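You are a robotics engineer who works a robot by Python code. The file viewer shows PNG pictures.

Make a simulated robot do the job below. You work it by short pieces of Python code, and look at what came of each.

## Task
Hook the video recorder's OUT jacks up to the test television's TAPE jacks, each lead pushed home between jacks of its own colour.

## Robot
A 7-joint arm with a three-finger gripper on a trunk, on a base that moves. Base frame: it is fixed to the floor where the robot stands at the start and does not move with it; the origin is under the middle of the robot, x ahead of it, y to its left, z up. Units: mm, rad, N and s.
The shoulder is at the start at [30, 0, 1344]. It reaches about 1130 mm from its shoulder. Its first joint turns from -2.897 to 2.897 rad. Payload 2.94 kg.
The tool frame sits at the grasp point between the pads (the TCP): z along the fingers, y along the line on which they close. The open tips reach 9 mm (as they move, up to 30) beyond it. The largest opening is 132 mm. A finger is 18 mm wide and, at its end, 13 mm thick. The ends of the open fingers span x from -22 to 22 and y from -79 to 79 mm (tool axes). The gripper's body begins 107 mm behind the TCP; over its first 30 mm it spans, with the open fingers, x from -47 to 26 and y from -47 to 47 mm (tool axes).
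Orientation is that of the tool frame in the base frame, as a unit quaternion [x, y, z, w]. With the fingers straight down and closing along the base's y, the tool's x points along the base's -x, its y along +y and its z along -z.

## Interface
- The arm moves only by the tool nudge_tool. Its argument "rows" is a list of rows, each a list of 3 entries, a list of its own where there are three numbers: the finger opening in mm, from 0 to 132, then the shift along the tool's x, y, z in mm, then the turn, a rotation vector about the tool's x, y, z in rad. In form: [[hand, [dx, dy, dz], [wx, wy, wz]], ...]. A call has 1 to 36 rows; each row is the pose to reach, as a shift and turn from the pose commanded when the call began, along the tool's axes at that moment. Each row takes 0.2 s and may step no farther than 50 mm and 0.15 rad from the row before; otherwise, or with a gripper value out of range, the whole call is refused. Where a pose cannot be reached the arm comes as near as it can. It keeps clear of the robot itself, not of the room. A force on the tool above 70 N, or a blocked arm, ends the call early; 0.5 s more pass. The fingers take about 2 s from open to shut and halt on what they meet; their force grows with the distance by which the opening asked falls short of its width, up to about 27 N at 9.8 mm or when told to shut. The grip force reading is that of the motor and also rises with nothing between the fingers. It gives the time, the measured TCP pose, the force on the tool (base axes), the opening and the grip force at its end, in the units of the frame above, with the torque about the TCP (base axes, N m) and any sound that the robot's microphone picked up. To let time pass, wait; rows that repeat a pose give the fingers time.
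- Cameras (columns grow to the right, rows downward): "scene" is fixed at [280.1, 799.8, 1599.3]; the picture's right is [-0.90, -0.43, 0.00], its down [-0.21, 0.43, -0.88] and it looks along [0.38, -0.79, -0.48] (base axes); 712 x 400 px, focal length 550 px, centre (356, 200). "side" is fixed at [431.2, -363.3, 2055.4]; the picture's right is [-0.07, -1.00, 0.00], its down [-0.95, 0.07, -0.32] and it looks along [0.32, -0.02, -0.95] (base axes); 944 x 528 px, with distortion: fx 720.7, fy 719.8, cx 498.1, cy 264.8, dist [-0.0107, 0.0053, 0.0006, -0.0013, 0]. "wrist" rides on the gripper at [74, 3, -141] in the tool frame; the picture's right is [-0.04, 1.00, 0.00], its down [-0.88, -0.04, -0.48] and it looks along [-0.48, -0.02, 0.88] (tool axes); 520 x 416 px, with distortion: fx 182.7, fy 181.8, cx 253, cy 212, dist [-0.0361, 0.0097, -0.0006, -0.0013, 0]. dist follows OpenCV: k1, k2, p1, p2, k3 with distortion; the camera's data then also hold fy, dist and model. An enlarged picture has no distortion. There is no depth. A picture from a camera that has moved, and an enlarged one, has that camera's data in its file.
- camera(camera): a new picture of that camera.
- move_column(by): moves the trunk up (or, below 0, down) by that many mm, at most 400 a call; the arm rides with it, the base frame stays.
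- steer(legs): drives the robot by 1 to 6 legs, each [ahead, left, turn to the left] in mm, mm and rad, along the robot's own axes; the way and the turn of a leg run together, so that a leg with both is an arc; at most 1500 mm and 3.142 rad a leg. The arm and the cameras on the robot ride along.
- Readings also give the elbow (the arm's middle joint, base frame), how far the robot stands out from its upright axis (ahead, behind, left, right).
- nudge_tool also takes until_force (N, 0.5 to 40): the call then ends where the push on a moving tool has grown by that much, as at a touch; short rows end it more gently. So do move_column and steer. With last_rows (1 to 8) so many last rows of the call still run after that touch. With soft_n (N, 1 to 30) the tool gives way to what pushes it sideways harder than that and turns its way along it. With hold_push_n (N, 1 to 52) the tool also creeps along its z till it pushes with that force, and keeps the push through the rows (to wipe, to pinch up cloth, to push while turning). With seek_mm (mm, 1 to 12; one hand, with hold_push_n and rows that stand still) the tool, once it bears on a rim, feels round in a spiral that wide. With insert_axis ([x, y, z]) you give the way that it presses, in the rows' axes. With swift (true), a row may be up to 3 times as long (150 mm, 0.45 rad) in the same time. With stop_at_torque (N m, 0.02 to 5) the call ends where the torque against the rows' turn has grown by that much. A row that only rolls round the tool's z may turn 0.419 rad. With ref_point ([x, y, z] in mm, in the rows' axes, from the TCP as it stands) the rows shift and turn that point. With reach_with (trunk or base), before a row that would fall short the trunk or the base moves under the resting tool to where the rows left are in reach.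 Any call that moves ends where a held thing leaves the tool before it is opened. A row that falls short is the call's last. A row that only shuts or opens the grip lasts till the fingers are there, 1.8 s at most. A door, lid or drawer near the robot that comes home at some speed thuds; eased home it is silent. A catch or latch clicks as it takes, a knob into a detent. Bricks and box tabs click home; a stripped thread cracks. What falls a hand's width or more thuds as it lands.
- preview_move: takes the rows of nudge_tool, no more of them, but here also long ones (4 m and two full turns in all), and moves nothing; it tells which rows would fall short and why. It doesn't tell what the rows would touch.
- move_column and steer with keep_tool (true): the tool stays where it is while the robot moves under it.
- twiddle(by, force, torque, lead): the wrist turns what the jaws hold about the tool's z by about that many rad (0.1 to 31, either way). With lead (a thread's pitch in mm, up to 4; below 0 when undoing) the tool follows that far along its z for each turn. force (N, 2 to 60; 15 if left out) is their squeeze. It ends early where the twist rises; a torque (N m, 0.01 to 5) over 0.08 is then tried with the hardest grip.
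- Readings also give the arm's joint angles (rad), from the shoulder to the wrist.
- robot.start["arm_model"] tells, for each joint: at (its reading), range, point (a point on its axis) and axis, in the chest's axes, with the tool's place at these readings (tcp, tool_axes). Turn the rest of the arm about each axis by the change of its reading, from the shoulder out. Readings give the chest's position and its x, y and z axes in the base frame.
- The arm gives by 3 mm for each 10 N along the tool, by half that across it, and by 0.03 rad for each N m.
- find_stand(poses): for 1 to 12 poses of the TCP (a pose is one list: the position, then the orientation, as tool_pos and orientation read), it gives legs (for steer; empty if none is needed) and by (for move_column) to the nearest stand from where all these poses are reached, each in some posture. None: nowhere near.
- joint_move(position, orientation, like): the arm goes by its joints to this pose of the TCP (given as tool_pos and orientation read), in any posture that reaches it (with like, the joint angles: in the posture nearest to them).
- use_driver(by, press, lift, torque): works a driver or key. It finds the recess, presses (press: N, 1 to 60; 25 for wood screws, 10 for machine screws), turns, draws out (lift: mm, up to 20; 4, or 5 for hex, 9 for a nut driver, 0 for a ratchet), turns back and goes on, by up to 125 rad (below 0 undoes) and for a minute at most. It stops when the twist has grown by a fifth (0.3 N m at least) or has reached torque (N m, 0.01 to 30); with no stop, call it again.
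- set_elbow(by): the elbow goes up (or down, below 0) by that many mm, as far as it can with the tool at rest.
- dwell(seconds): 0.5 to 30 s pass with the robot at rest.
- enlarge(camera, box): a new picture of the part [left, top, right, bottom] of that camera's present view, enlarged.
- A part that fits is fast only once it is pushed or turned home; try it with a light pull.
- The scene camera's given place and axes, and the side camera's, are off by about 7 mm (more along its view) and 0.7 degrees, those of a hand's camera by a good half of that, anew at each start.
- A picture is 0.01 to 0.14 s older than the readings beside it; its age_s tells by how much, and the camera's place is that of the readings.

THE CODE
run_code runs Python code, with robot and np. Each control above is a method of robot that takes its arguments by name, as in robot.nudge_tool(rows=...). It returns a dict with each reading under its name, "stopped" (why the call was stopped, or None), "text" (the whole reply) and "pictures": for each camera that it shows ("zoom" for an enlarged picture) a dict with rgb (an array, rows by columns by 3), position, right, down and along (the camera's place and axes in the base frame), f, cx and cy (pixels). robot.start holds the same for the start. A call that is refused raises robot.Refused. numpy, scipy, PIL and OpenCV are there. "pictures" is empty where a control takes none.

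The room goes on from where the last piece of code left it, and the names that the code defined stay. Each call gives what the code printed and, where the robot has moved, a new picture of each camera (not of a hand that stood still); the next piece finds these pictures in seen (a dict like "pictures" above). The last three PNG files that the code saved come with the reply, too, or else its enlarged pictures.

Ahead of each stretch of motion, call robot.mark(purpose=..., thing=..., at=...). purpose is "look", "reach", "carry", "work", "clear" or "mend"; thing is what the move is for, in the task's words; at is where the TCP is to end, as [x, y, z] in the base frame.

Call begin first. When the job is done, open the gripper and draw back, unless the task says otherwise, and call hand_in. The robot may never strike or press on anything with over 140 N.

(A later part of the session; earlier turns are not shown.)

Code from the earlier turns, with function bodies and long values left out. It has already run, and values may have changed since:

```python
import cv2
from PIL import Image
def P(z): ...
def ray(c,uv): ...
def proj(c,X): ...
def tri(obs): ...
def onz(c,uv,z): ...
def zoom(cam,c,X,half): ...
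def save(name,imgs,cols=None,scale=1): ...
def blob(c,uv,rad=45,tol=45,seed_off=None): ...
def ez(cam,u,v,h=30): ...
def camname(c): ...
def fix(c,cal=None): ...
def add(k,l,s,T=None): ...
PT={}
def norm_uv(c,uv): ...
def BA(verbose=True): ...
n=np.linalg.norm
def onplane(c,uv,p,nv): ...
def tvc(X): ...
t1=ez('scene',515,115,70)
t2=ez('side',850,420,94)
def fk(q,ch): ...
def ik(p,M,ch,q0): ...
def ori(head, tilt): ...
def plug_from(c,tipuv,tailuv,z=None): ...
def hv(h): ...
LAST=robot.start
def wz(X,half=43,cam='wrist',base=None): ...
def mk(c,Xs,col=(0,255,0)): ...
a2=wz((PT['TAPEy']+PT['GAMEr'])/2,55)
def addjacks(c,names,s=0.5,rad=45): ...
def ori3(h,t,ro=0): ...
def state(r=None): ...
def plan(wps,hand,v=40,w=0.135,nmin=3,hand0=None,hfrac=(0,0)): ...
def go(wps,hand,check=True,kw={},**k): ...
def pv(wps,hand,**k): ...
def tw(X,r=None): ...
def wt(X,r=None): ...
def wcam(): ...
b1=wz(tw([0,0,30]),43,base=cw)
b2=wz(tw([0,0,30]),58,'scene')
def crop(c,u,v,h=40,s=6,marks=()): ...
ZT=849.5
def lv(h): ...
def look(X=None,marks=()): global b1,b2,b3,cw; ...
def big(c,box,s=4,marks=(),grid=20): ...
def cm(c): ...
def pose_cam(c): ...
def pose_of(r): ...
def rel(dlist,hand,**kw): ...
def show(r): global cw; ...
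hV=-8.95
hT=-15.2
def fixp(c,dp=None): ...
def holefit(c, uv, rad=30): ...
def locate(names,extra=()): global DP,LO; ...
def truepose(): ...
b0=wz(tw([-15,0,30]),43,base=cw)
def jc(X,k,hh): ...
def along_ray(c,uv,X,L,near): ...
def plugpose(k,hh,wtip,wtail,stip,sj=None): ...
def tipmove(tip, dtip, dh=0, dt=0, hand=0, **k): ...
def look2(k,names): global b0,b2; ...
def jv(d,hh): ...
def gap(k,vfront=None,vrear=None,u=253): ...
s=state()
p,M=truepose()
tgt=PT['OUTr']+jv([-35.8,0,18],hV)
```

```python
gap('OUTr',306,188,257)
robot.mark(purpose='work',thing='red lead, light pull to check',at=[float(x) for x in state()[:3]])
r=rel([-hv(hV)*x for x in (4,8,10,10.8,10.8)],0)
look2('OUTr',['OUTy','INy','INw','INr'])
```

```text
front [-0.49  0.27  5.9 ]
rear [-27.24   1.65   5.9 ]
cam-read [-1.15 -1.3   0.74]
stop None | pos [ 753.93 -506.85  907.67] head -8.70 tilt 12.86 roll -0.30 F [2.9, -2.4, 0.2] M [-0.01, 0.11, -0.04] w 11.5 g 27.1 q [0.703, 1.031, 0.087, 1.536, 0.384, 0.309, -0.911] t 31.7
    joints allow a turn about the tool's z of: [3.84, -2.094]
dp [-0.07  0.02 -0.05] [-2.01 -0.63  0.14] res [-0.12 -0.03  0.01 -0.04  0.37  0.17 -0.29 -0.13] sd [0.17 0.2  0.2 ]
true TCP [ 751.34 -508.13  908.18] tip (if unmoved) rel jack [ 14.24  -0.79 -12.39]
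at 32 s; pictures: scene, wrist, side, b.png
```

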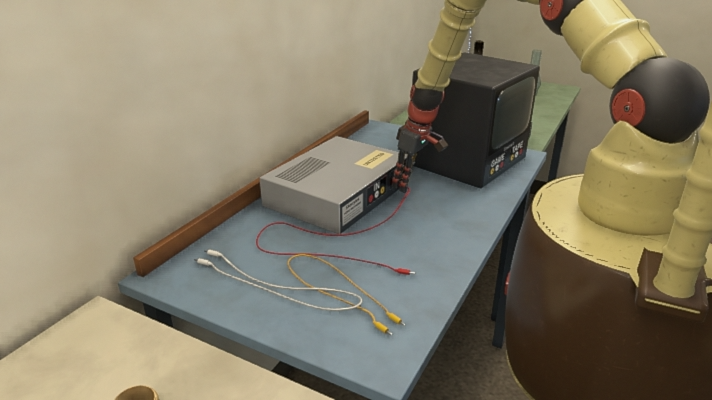

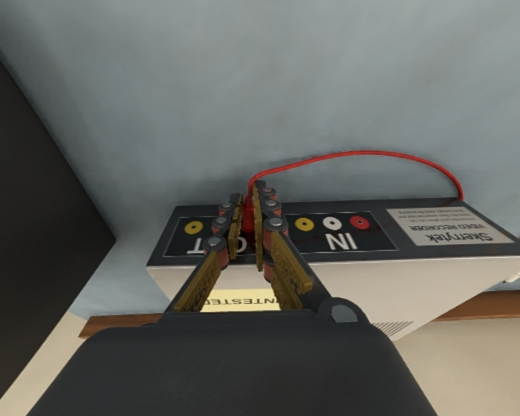

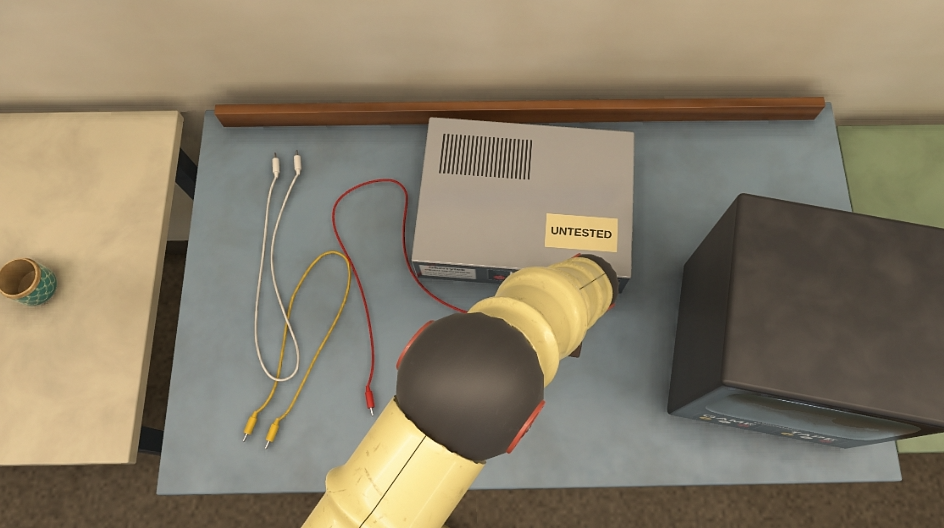

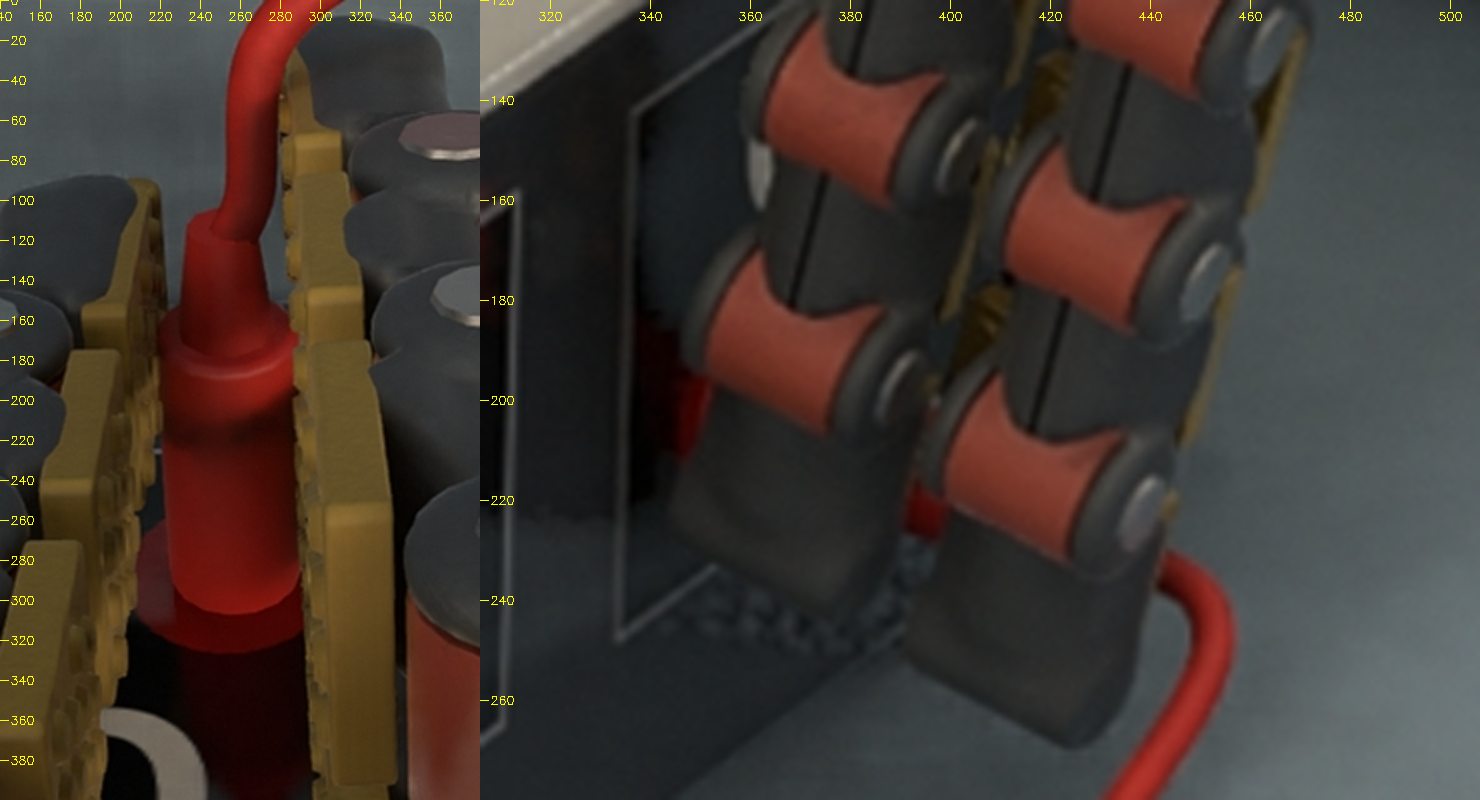

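```python
def rect(c,lat=(220,-90),hgt=(280,-45),s=2):
    f=fix(c); L,Hh=np.meshgrid(np.linspace(*lat,int(abs(lat[0]-lat[1])*s)),np.linspace(*hgt,int(abs(hgt[0]-hgt[1])*s)))
    X=PT['TAPEw']+L[...,None]*lv(hT)+Hh[...,None]*np.array([0,0,1.])-f['position']
    z=X@f['along']; o=cv2.remap(c['rgb'],(f['cx']+f['f']*(X@f['right'])/z-.5).astype('f4'),(f['cy']+f['f']*(X@f['down'])/z-.5).astype('f4'),cv2.INTER_CUBIC)
    o=np.clip(o*1.6,0,255).astype(np.uint8)
    for hh in range(0,280,20):
        y=int((hgt[0]-hh)*s); cv2.putText(o,str(hh),(2,y+4),0,.4,(255,255,0)); cv2.line(o,(300,y),(320,y),(0,255,0))
    return o
save('c.png',[rect(t1),rect(t2),rect(a2)])
```

```text
at 32 s; pictures: c.png
```

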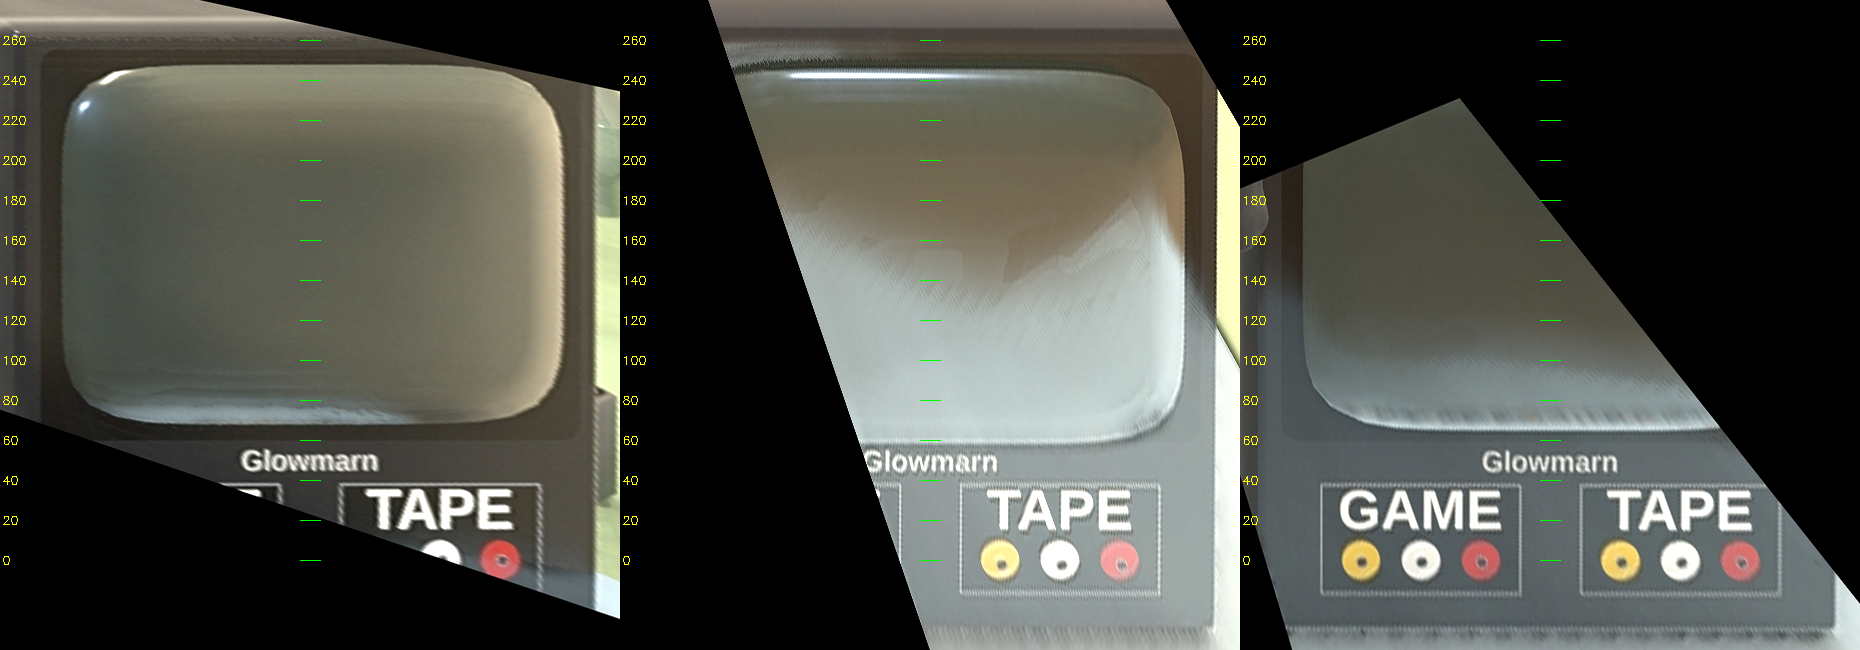

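```python
def grasp_tcp(tip,h,tilt,fwd,zt=28.3):
    g=np.array(tip)-hv(h)*fwd; g[2]=ZT+22*np.sin(np.radians(tilt))+zt*np.cos(np.radians(tilt)); return g
def leave(wps,hand,hand2=None,nopen=3,thing='',thing2='',hfrac=0.3,**k):
    rows,S=plan(wps,hand2 or hand,hand0=hand,hfrac=(hfrac,0),**k)
    t=robot.preview_move(rows=rows)['text']; print(len(rows),t)
    assert 'every row is in reach' in t
    robot.mark(purpose='clear',thing=thing,at=[float(x) for x in wps[0][:3]])
    r=robot.nudge_tool(rows=[[float(hand),[0,0,0],[0,0,0]]]); print('opened',r['gripper_width'],r['ft_force'],r['stopped'])
    assert r['gripper_width']>14
    robot.mark(purpose='reach' if thing2 else 'clear',thing=thing2 or thing,at=[float(x) for x in wps[-1][:3]])
    return show(robot.nudge_tool(rows=rows))
c=wz(PT['R1tip']+[25,0,0],78,'side'); print(proj(fix(c),PT['R1tip']))
h=-171.3; g=grasp_tcp(PT['R1tip'],h,11,47); s=state()
wp=[[*(s[:3]+jv([-5,0,35],hV)),hV-2,13],[690,-400,975,-65,12],[*(g+[0,0,25]),h,11]]
r=leave(wp,24,thing='red lead, recorder end',thing2='red lead, second plug')
look(PT['R1tip']-hv(h)*30,[PT['R1tip']])
```

```text
[473.36 353.14]
24 every row is in reach
opened 24.3 [0.8, -0.4, -0.1] None
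cam-read [-0.37 -1.52  0.45]
stop None | pos [ 635.81 -162.56  905.53] head -171.17 tilt 11.10 roll 0.18 F [-0.3, 0.8, -0.2] M [-0.01, 0.04, 0.0] w 24.3 g 0.1 q [0.157, 0.661, 0.518, 1.756, -0.162, 0.389, 2.983] t 39.3
    joints allow a turn about the tool's z of: [0.0, -5.934]
at 39 s; pictures: scene, wrist, side, a.png
```

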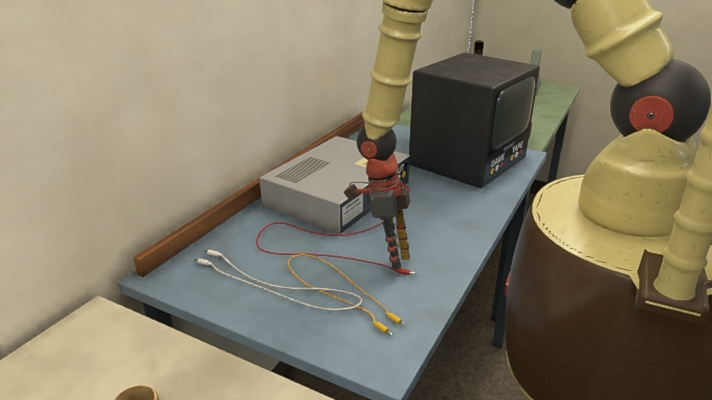

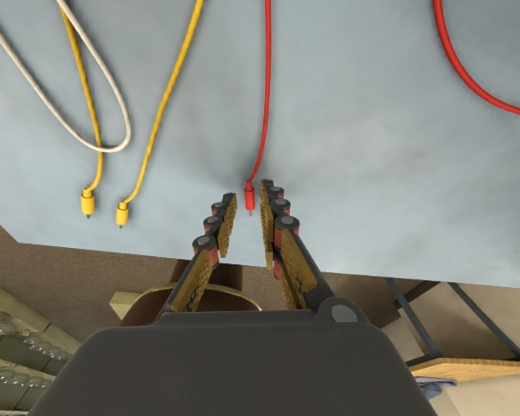

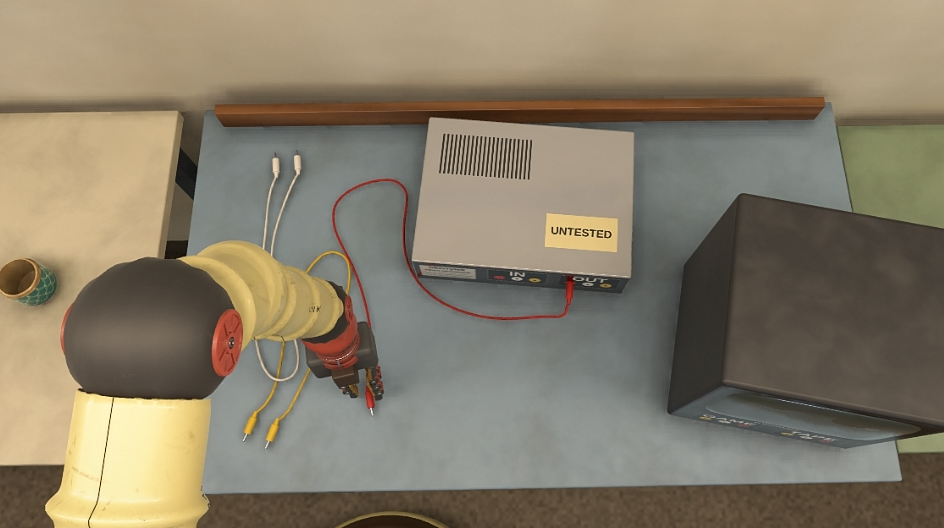

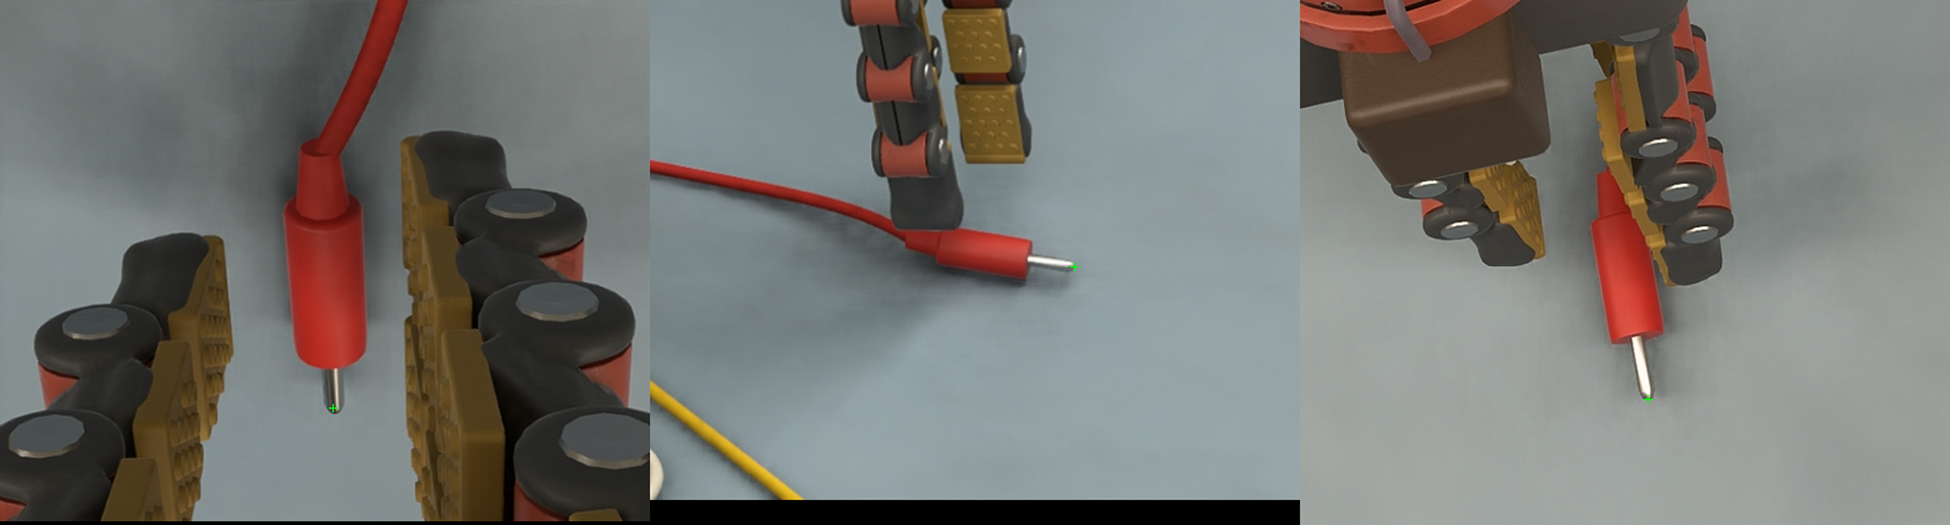

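```python
def inhand(c,front,rear,sc=1.25,z=None):
    z=ZT+11.9 if z is None else z
    a=onz(fix(c),np.array(front)/sc,z); b=onz(fix(c),np.array(rear)/sc,z); p,M=LAST['_cam']
    hh=np.degrees(np.arctan2(-M[0,1],M[1,1])); d=a-p
    dh=(np.degrees(np.arctan2((a-b)[1],(a-b)[0]))-hh+180)%360-180
    o=np.array([d@hv(hh),((a+b)/2-p)@lv(hh),p[2]-ZT,dh,n(a-b)]); print('body front fwd, left, tcp height, dhead, len',o); return o
o=inhand(b1,(331,368),(324,229))
def descend(o,fwd,tilt,hand,over=2.5,left=0.4):
    s=state(); hh=s[3]
    hgt=22*np.sin(np.radians(tilt))+29*np.cos(np.radians(tilt))
    d=jv([o[0]-fwd,o[1]-left,hgt-(s[2]-ZT)],hh); print('move',d)
    rows,S=plan([[*(s[:3]+d+[0,0,3]),hh+(o[3] if abs(o[3])>1.5 else 0),tilt]],hand,v=8)
    p,M=pose_of(LAST)
    for dz in np.arange(1.8,-over-0.01,-0.85): rows.append([float(hand),[float(x) for x in M.T@(d+[0,0,dz])],rows[-1][2]])
    return show(robot.nudge_tool(rows=rows,until_force=4))
robot.mark(purpose='reach',thing='red lead, second plug',at=[float(x) for x in g])
r=descend(o,33,11,24,left=0)
look(tw([-8,0,28]))
```

```text
body front fwd, left, tcp height, dhead, len [31.56  1.49 56.25 -0.6  26.13]
move [  1.65  -1.25 -23.36]
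cam-read [ 0.84 -0.65  0.01]
stop stopped in row 11: the force on the tool changed by as much as was asked; the commanded pose now lies on the row's line, as far along as the tool got | pos [ 638.62 -165.73  883.6 ] head -171.18 tilt 10.71 roll -0.37 F [-0.3, 1.3, 2.0] M [0.02, -0.02, 0.03] w 24.0 g 0.1 q [0.169, 0.71, 0.527, 1.719, -0.147, 0.367, 2.955] t 42.0
    joints allow a turn about the tool's z of: [0.0, -5.934]
    stopped in row 11: the force on the tool changed by as much as was asked; the commanded pose now lies on the row's line, as far along as the tool got
at 42 s; pictures: scene, wrist, side, a.png
```

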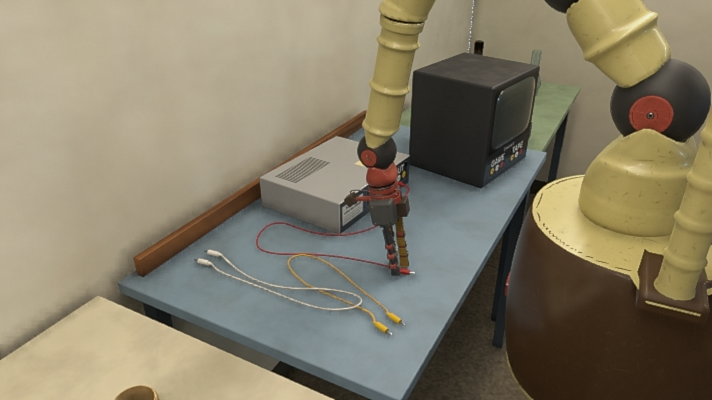

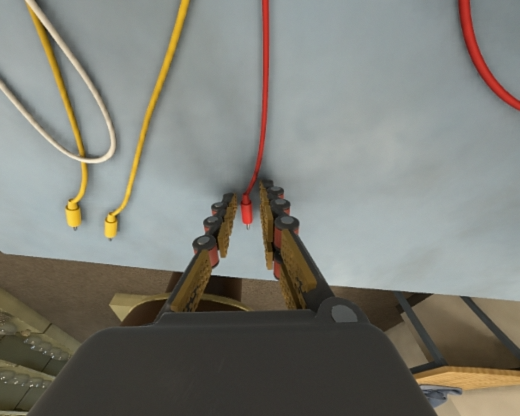

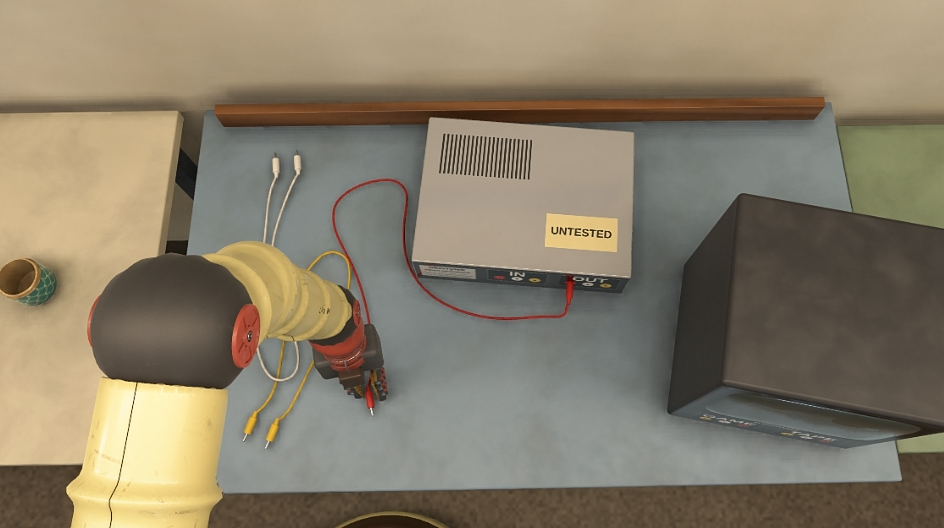

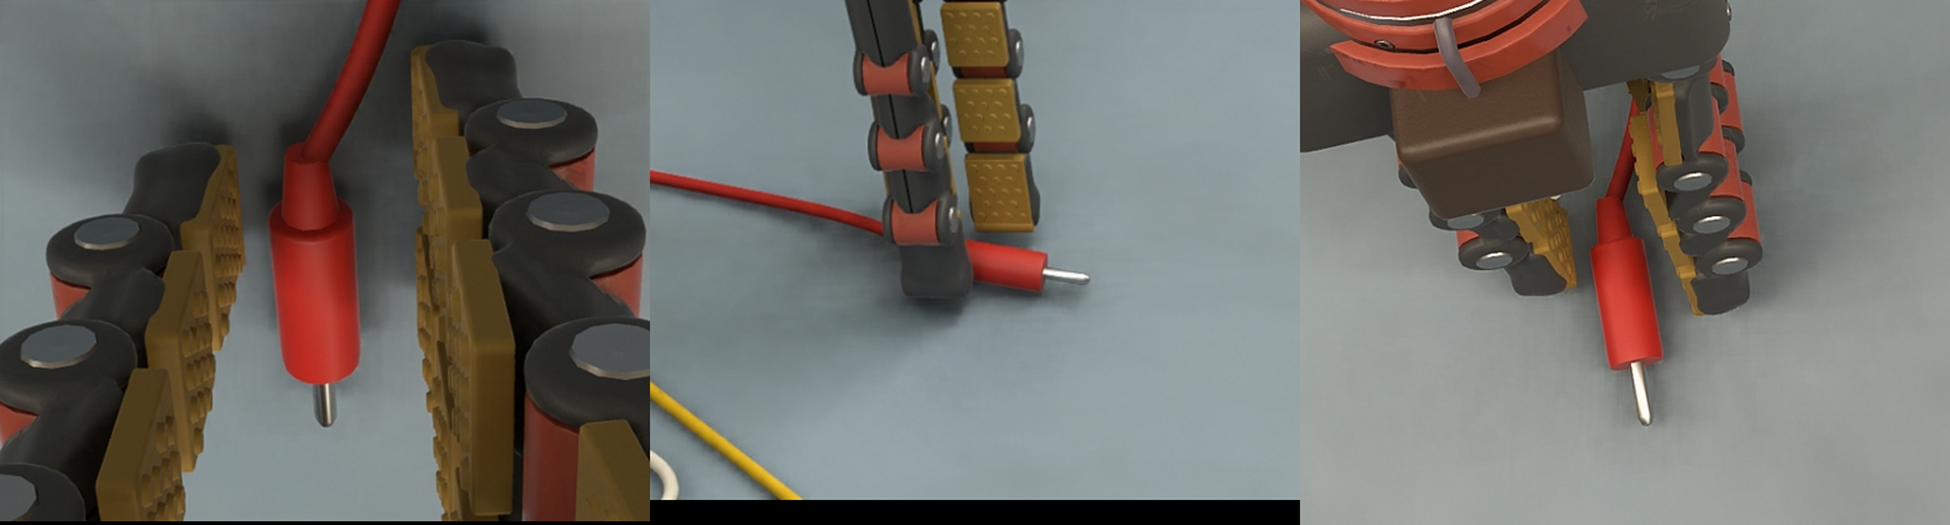

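```python
o=inhand(b1,(322,384),(312,235),z=LAST['_cam'][0][2]-32.9+11.9)
d=jv([np.clip(o[0]-33,-1.5,1.5),np.clip(o[1],-1,1),-2.2],state()[3])
r=rel([d*0.2,d*0.45,d*0.8,d,d],0)
look(tw([-8,0,28]))
```

```text
body front fwd, left, tcp height, dhead, len [32.18 -1.82 34.11 -0.56 27.  ]
cam-read [ 0.57 -1.53  0.83]
stop None | pos [ 638.28 -164.96  882.31] head -171.14 tilt 10.94 roll -0.37 F [-2.2, -0.8, 4.4] M [-0.02, 0.08, -0.01] w 11.1 g 26.6 q [0.166, 0.714, 0.525, 1.714, -0.15, 0.37, 2.962] t 43.8
    joints allow a turn about the tool's z of: [0.0, -5.934]
at 44 s; pictures: scene, wrist, side, a.png
```

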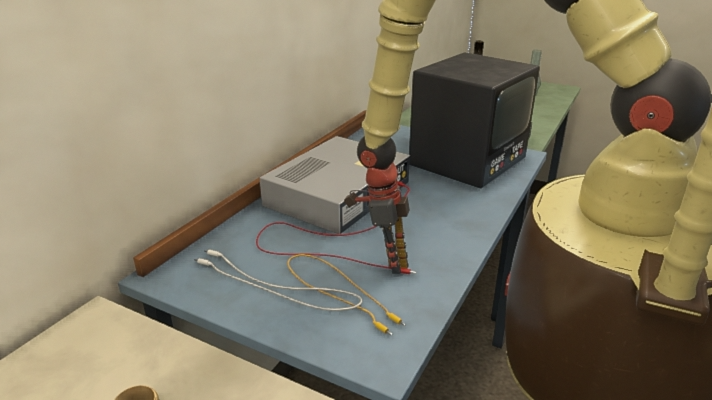

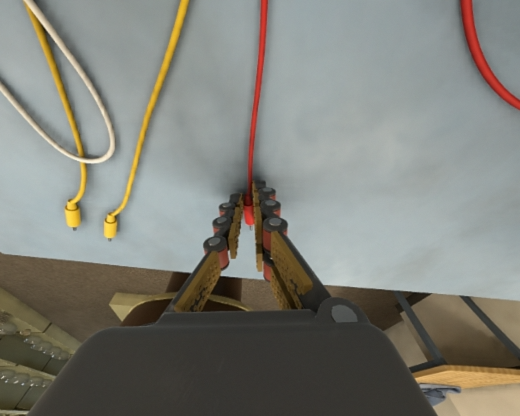

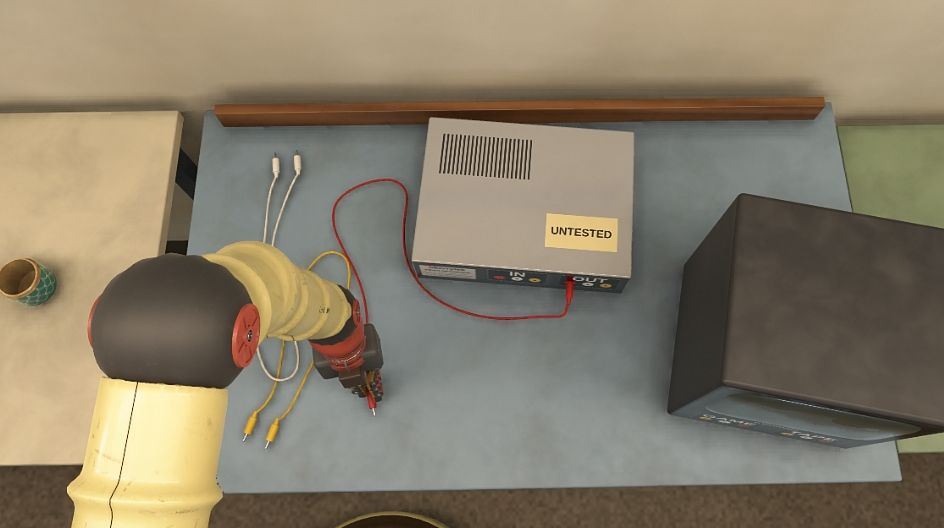

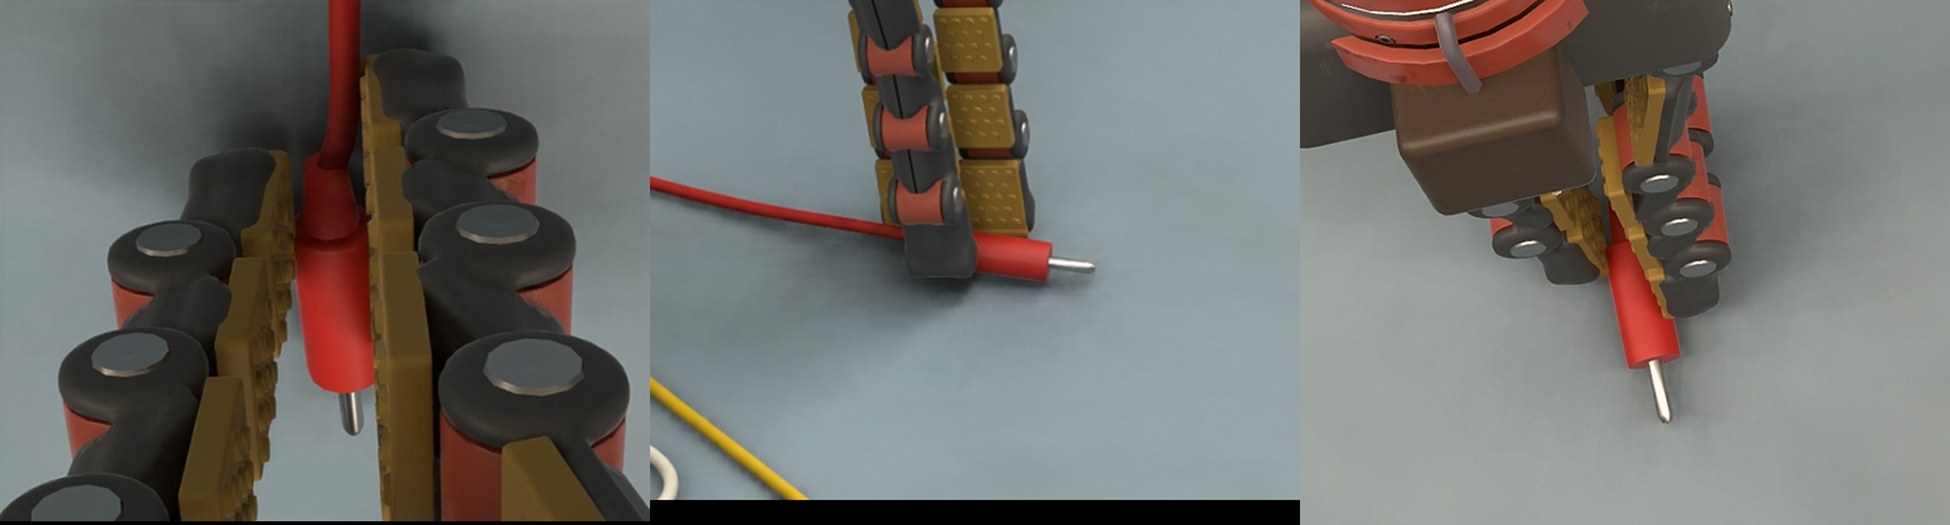

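```python
pre=PT['TAPEr']+jv([-46.5-11,0,25.7],hT)+[2.5,1,-1]
robot.mark(purpose='carry',thing='red lead, to the television TAPE red jack',at=[float(x) for x in pre+hv(hT)*11])
s=state()
wp=[[s[0]-8,s[1]-12,925,-165,11],[520,-380,965,-75,11],[435,-650,960,-25,11],[*(pre+jv([-22,25,10],hT)),hT-1,11],[*pre,hT-1,11]]
pv(wp,0)
r=go(wp,0)
TIP=np.array([-40.7,1.5,34.1])
look2('TAPEr',['TAPEr','TAPEy','GAMEr','GAMEw','GAMEy'])
```

```text
29 would fall short: row 27, 28, 29 (row 27: joint 5 at its end (1 is at the shoulder); short by 16.0 mm and 0.0 rad; another posture of the arm reaches the last pose; with reach_with the robot looks for a place from which the rows are in reach)
cam-read [-1.95 -1.48  0.46]
stop stopped in row 5: the held thing left the tool; the commanded pose is now the measured one | pos [ 607.63 -212.54  944.33] head -146.16 tilt 10.56 roll 0.01 F [-0.4, -0.6, -0.3] M [0.07, 0.0, 0.0] w 0.3 g 21.6 q [0.236, 0.534, 0.539, 1.862, -0.4, 0.353, 2.698] t 45.1
    joints allow a turn about the tool's z of: [0.349, -5.76]
    stopped in row 5: the held thing left the tool; the commanded pose is now the measured one
TAPEr not seen
TAPEy not seen
GAMEr not seen
GAMEw not seen
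GAMEy not seen
Traceback (most recent call last):
  File "code40", line 9, in <module>
    look2('TAPEr',['TAPEr','TAPEy','GAMEr','GAMEw','GAMEy'])
    ~~~~~^^^^^^^^^^^^^^^^^^^^^^^^^^^^^^^^^^^^^^^^^^^^^^^^^^^
  File "code29", line 5, in look2
    locate(names); b0=wz(tw([-15,0,30]),43,base=cw); b2=wz(PT[k],58,'scene')
    ~~~~~~^^^^^^^
  File "code26", line 32, in locate
    s=least_squares(f,np.zeros(6),x_scale=[.004]*3+[2]*3); DP=s.x
  File "code26", line 31, in f
    def f(dp): return np.r_[np.concatenate([(proj(fixp(c,dp),X)-uv)/0.7 for X,c,uv in LO]),dp/[.004,.004,.004,2,2,2]]
                            ~~~~~~~~~~~~~~^^^^^^^^^^^^^^^^^^^^^^^^^^^^^^^^^^^^^^^^^^^^^^^^
ValueError: need at least one array to concatenate
at 45 s; pictures: scene, wrist, side, 173_zoom.png, 174_zoom.png, 175_zoom.png
```

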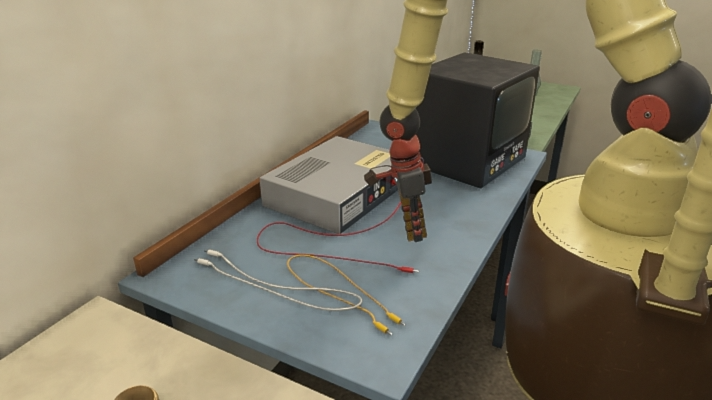

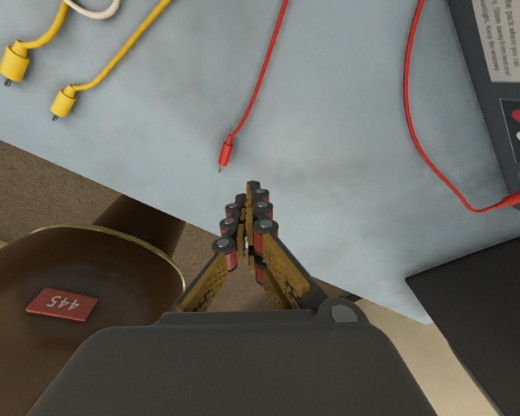

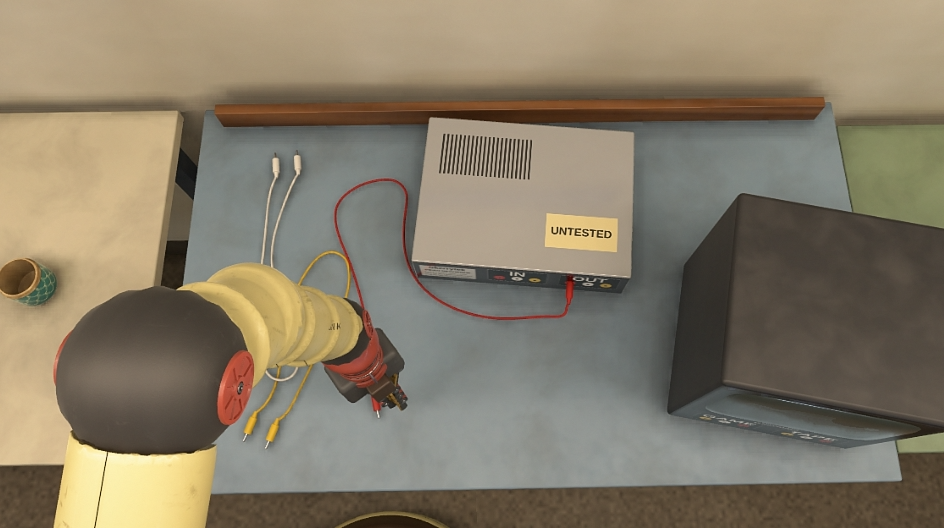

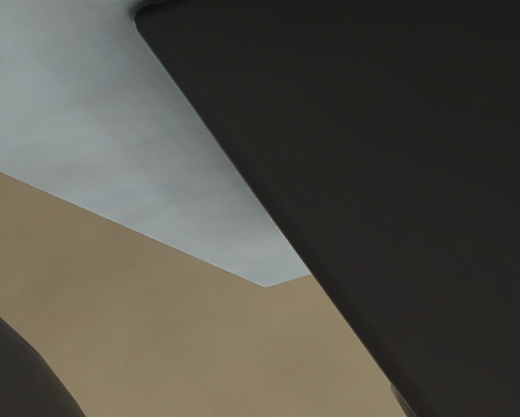

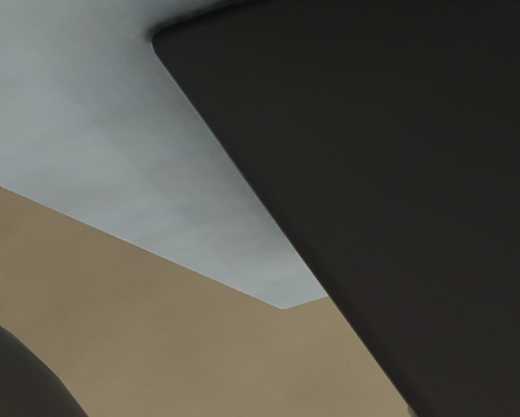

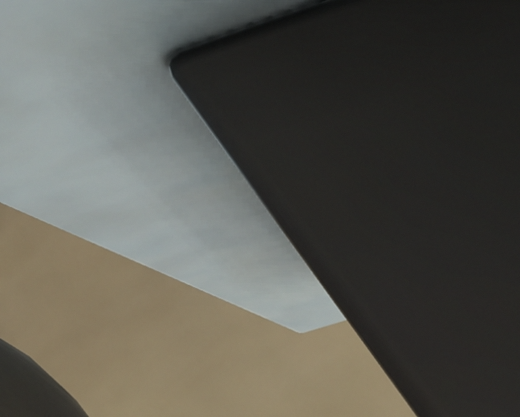

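```python
X=onz(fix(seen['wrist']),(225,155),855.5); print(X)
look(X)
Image.fromarray(np.concatenate([big(b1,(130,30,390,390),2),big(b2,(266,140,446,260),6)],1)).save('b.png')
```

```text
[ 609.04 -179.34  855.5 ]
at 45 s; pictures: a.png, b.png
```

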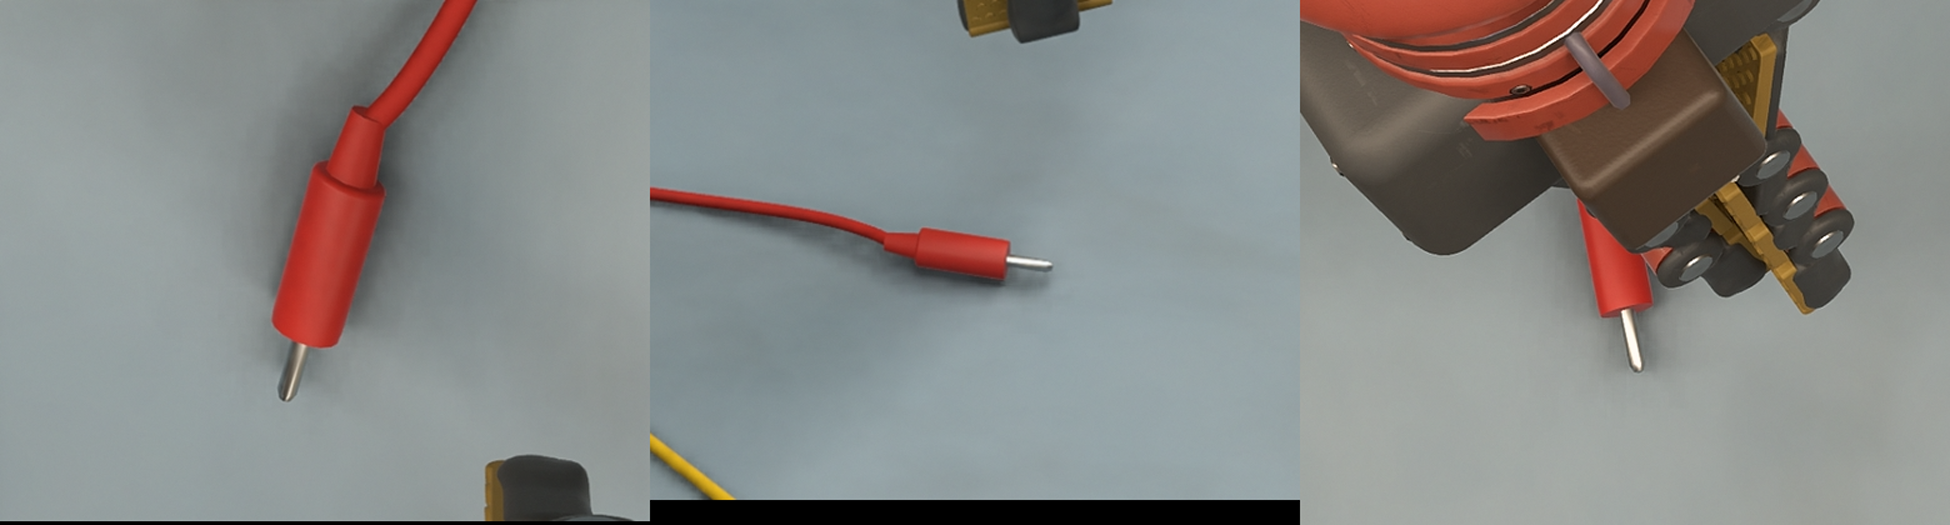

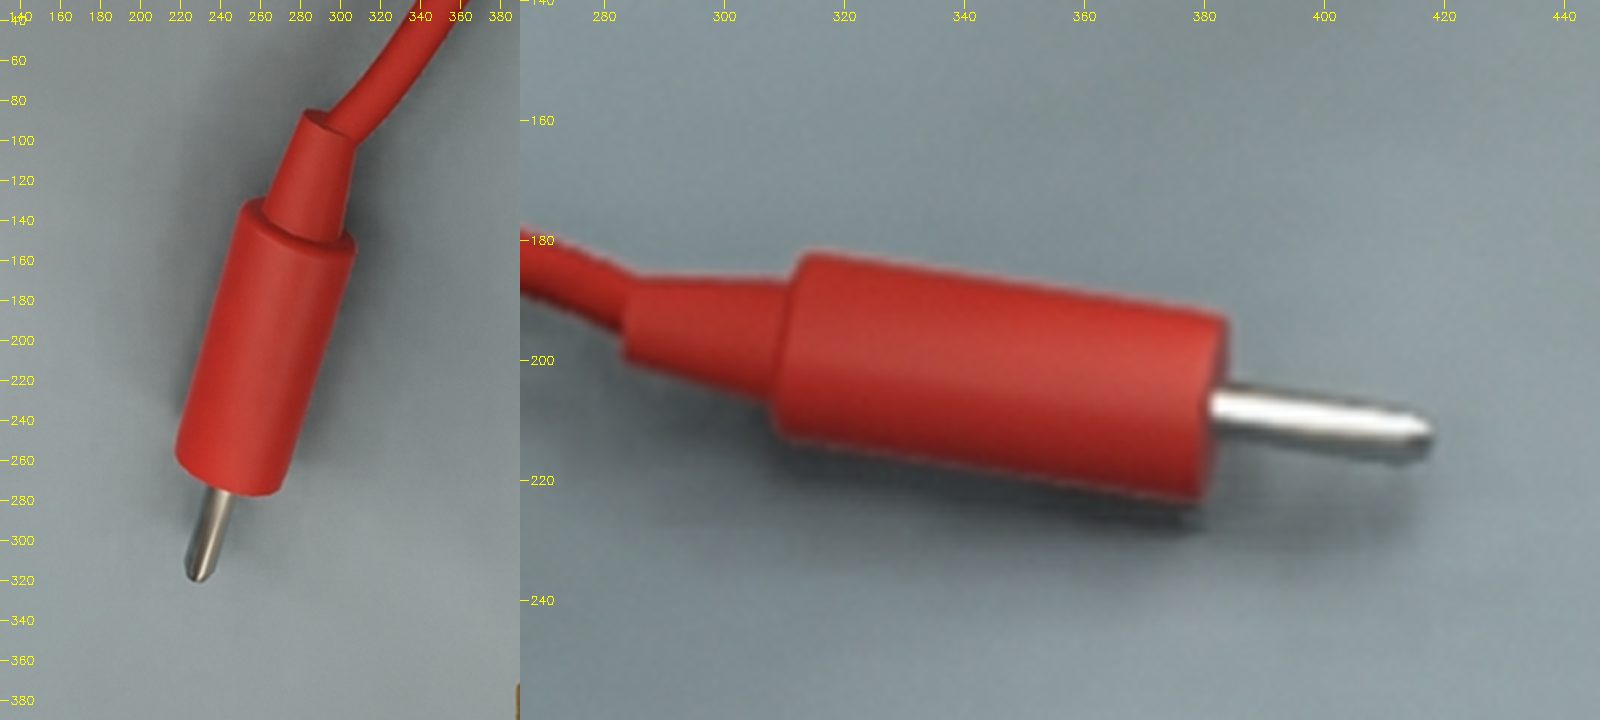

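```python
print(plug_from(b1,(229,320),(295,92)),plug_from(b2,(418.5,213),(284,193)))
tip,h,_=plug_from(b1,(229,320),(295,92))
def go(wps,hand,kw={},**k):
    rows,S=plan(wps,hand,**k)
    assert len(rows)<=36,len(rows)
    t=robot.preview_move(rows=rows)['text']
    assert 'every row is in reach' in t,t
    return show(robot.nudge_tool(rows=rows,**kw))
ZT=850.5
g=grasp_tcp(tip,h,5,40.2)
robot.mark(purpose='mend',thing='red lead, pick up the slipped plug',at=[float(x) for x in g])
r=go([[*(g+[0,0,24]),h,5]],24,v=20,w=0.1)
look(tw([-8,0,35]))
```

```text
(array([ 583.58, -184.11,  855.5 ]), np.float64(-169.23718338875057), np.float64(50.42466359867722)) (array([ 585.13, -181.46,  855.5 ]), np.float64(-169.35075138831806), np.float64(50.96199615040865))
cam-read [-3.23 -2.07  0.77]
stop None | pos [ 623.78 -176.04  904.18] head -169.42 tilt 5.06 roll 0.07 F [-0.7, 0.2, 0.2] M [-0.03, -0.03, -0.02] w 24.1 g 0.1 q [0.209, 0.597, 0.581, 1.817, -0.15, 0.227, 2.892] t 46.9
    joints allow a turn about the tool's z of: [0.0, -5.934]
at 47 s; pictures: scene, wrist, side, a.png
```

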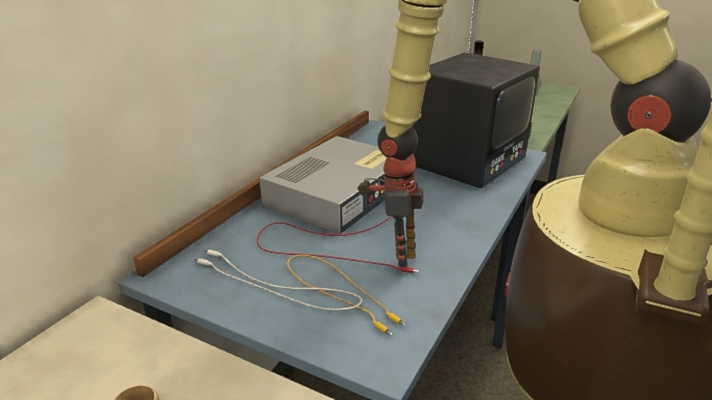

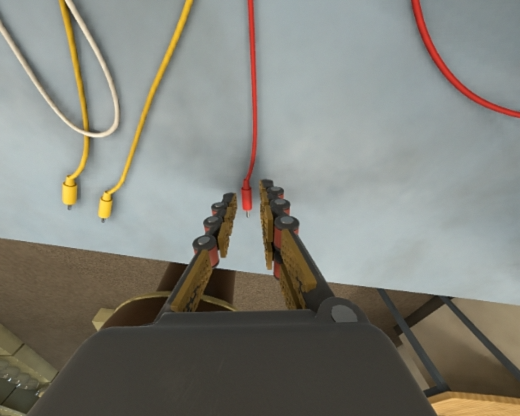

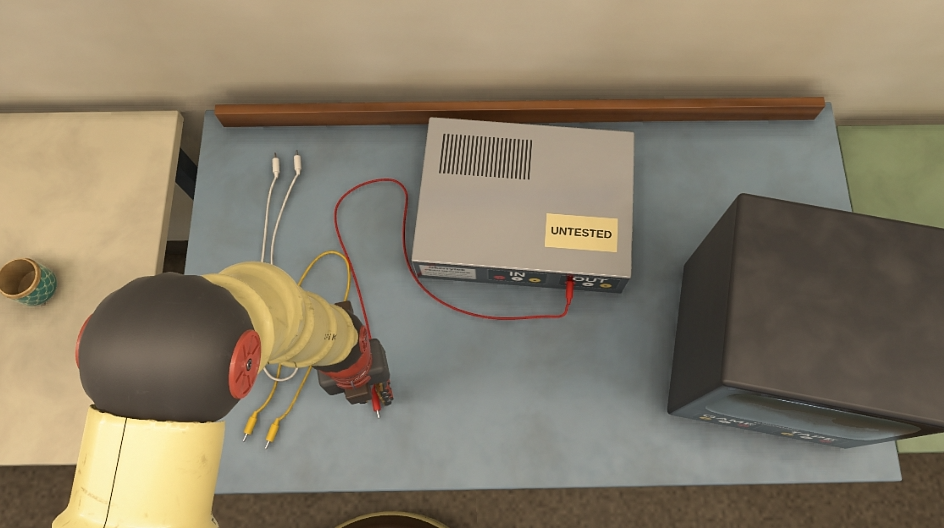

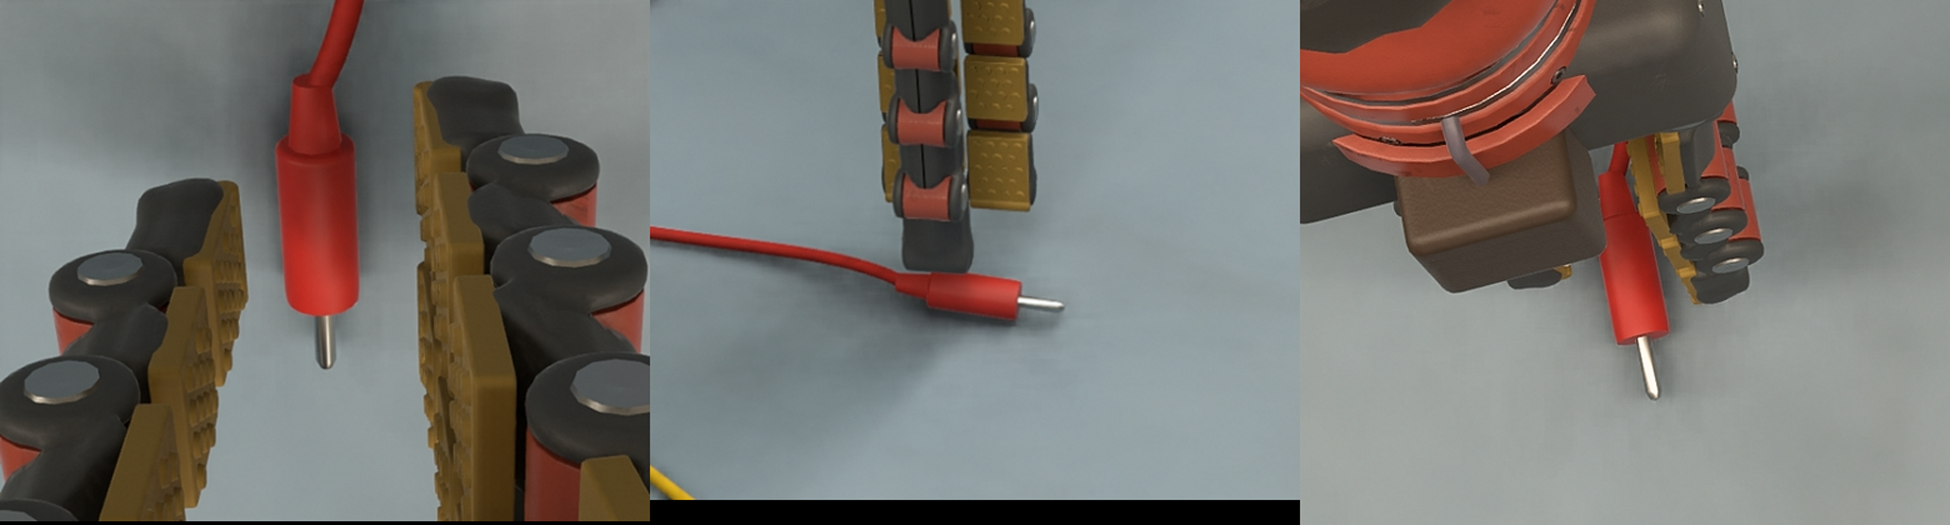

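```python
o=inhand(b1,(323,316),(316,160))
r=descend(o,26,5,24,left=1.2)
look(tw([-8,0,28]))
```

```text
body front fwd, left, tcp height, dhead, len [23.65 -1.67 54.07 -1.16 26.61]
move [  1.78   3.26 -22.88]
cam-read [-2.42  0.05 -0.61]
stop stopped in row 11: the force on the tool changed by as much as was asked; the commanded pose now lies on the row's line, as far along as the tool got | pos [ 625.19 -172.58  880.5 ] head -169.44 tilt 5.04 roll 0.08 F [-0.9, -0.2, 2.2] M [-0.02, -0.01, -0.01] w 23.5 g 0.2 q [0.202, 0.642, 0.599, 1.777, -0.166, 0.201, 2.915] t 49.9
    joints allow a turn about the tool's z of: [0.0, -5.934]
    stopped in row 11: the force on the tool changed by as much as was asked; the commanded pose now lies on the row's line, as far along as the tool got
at 50 s; pictures: scene, wrist, side, a.png
```

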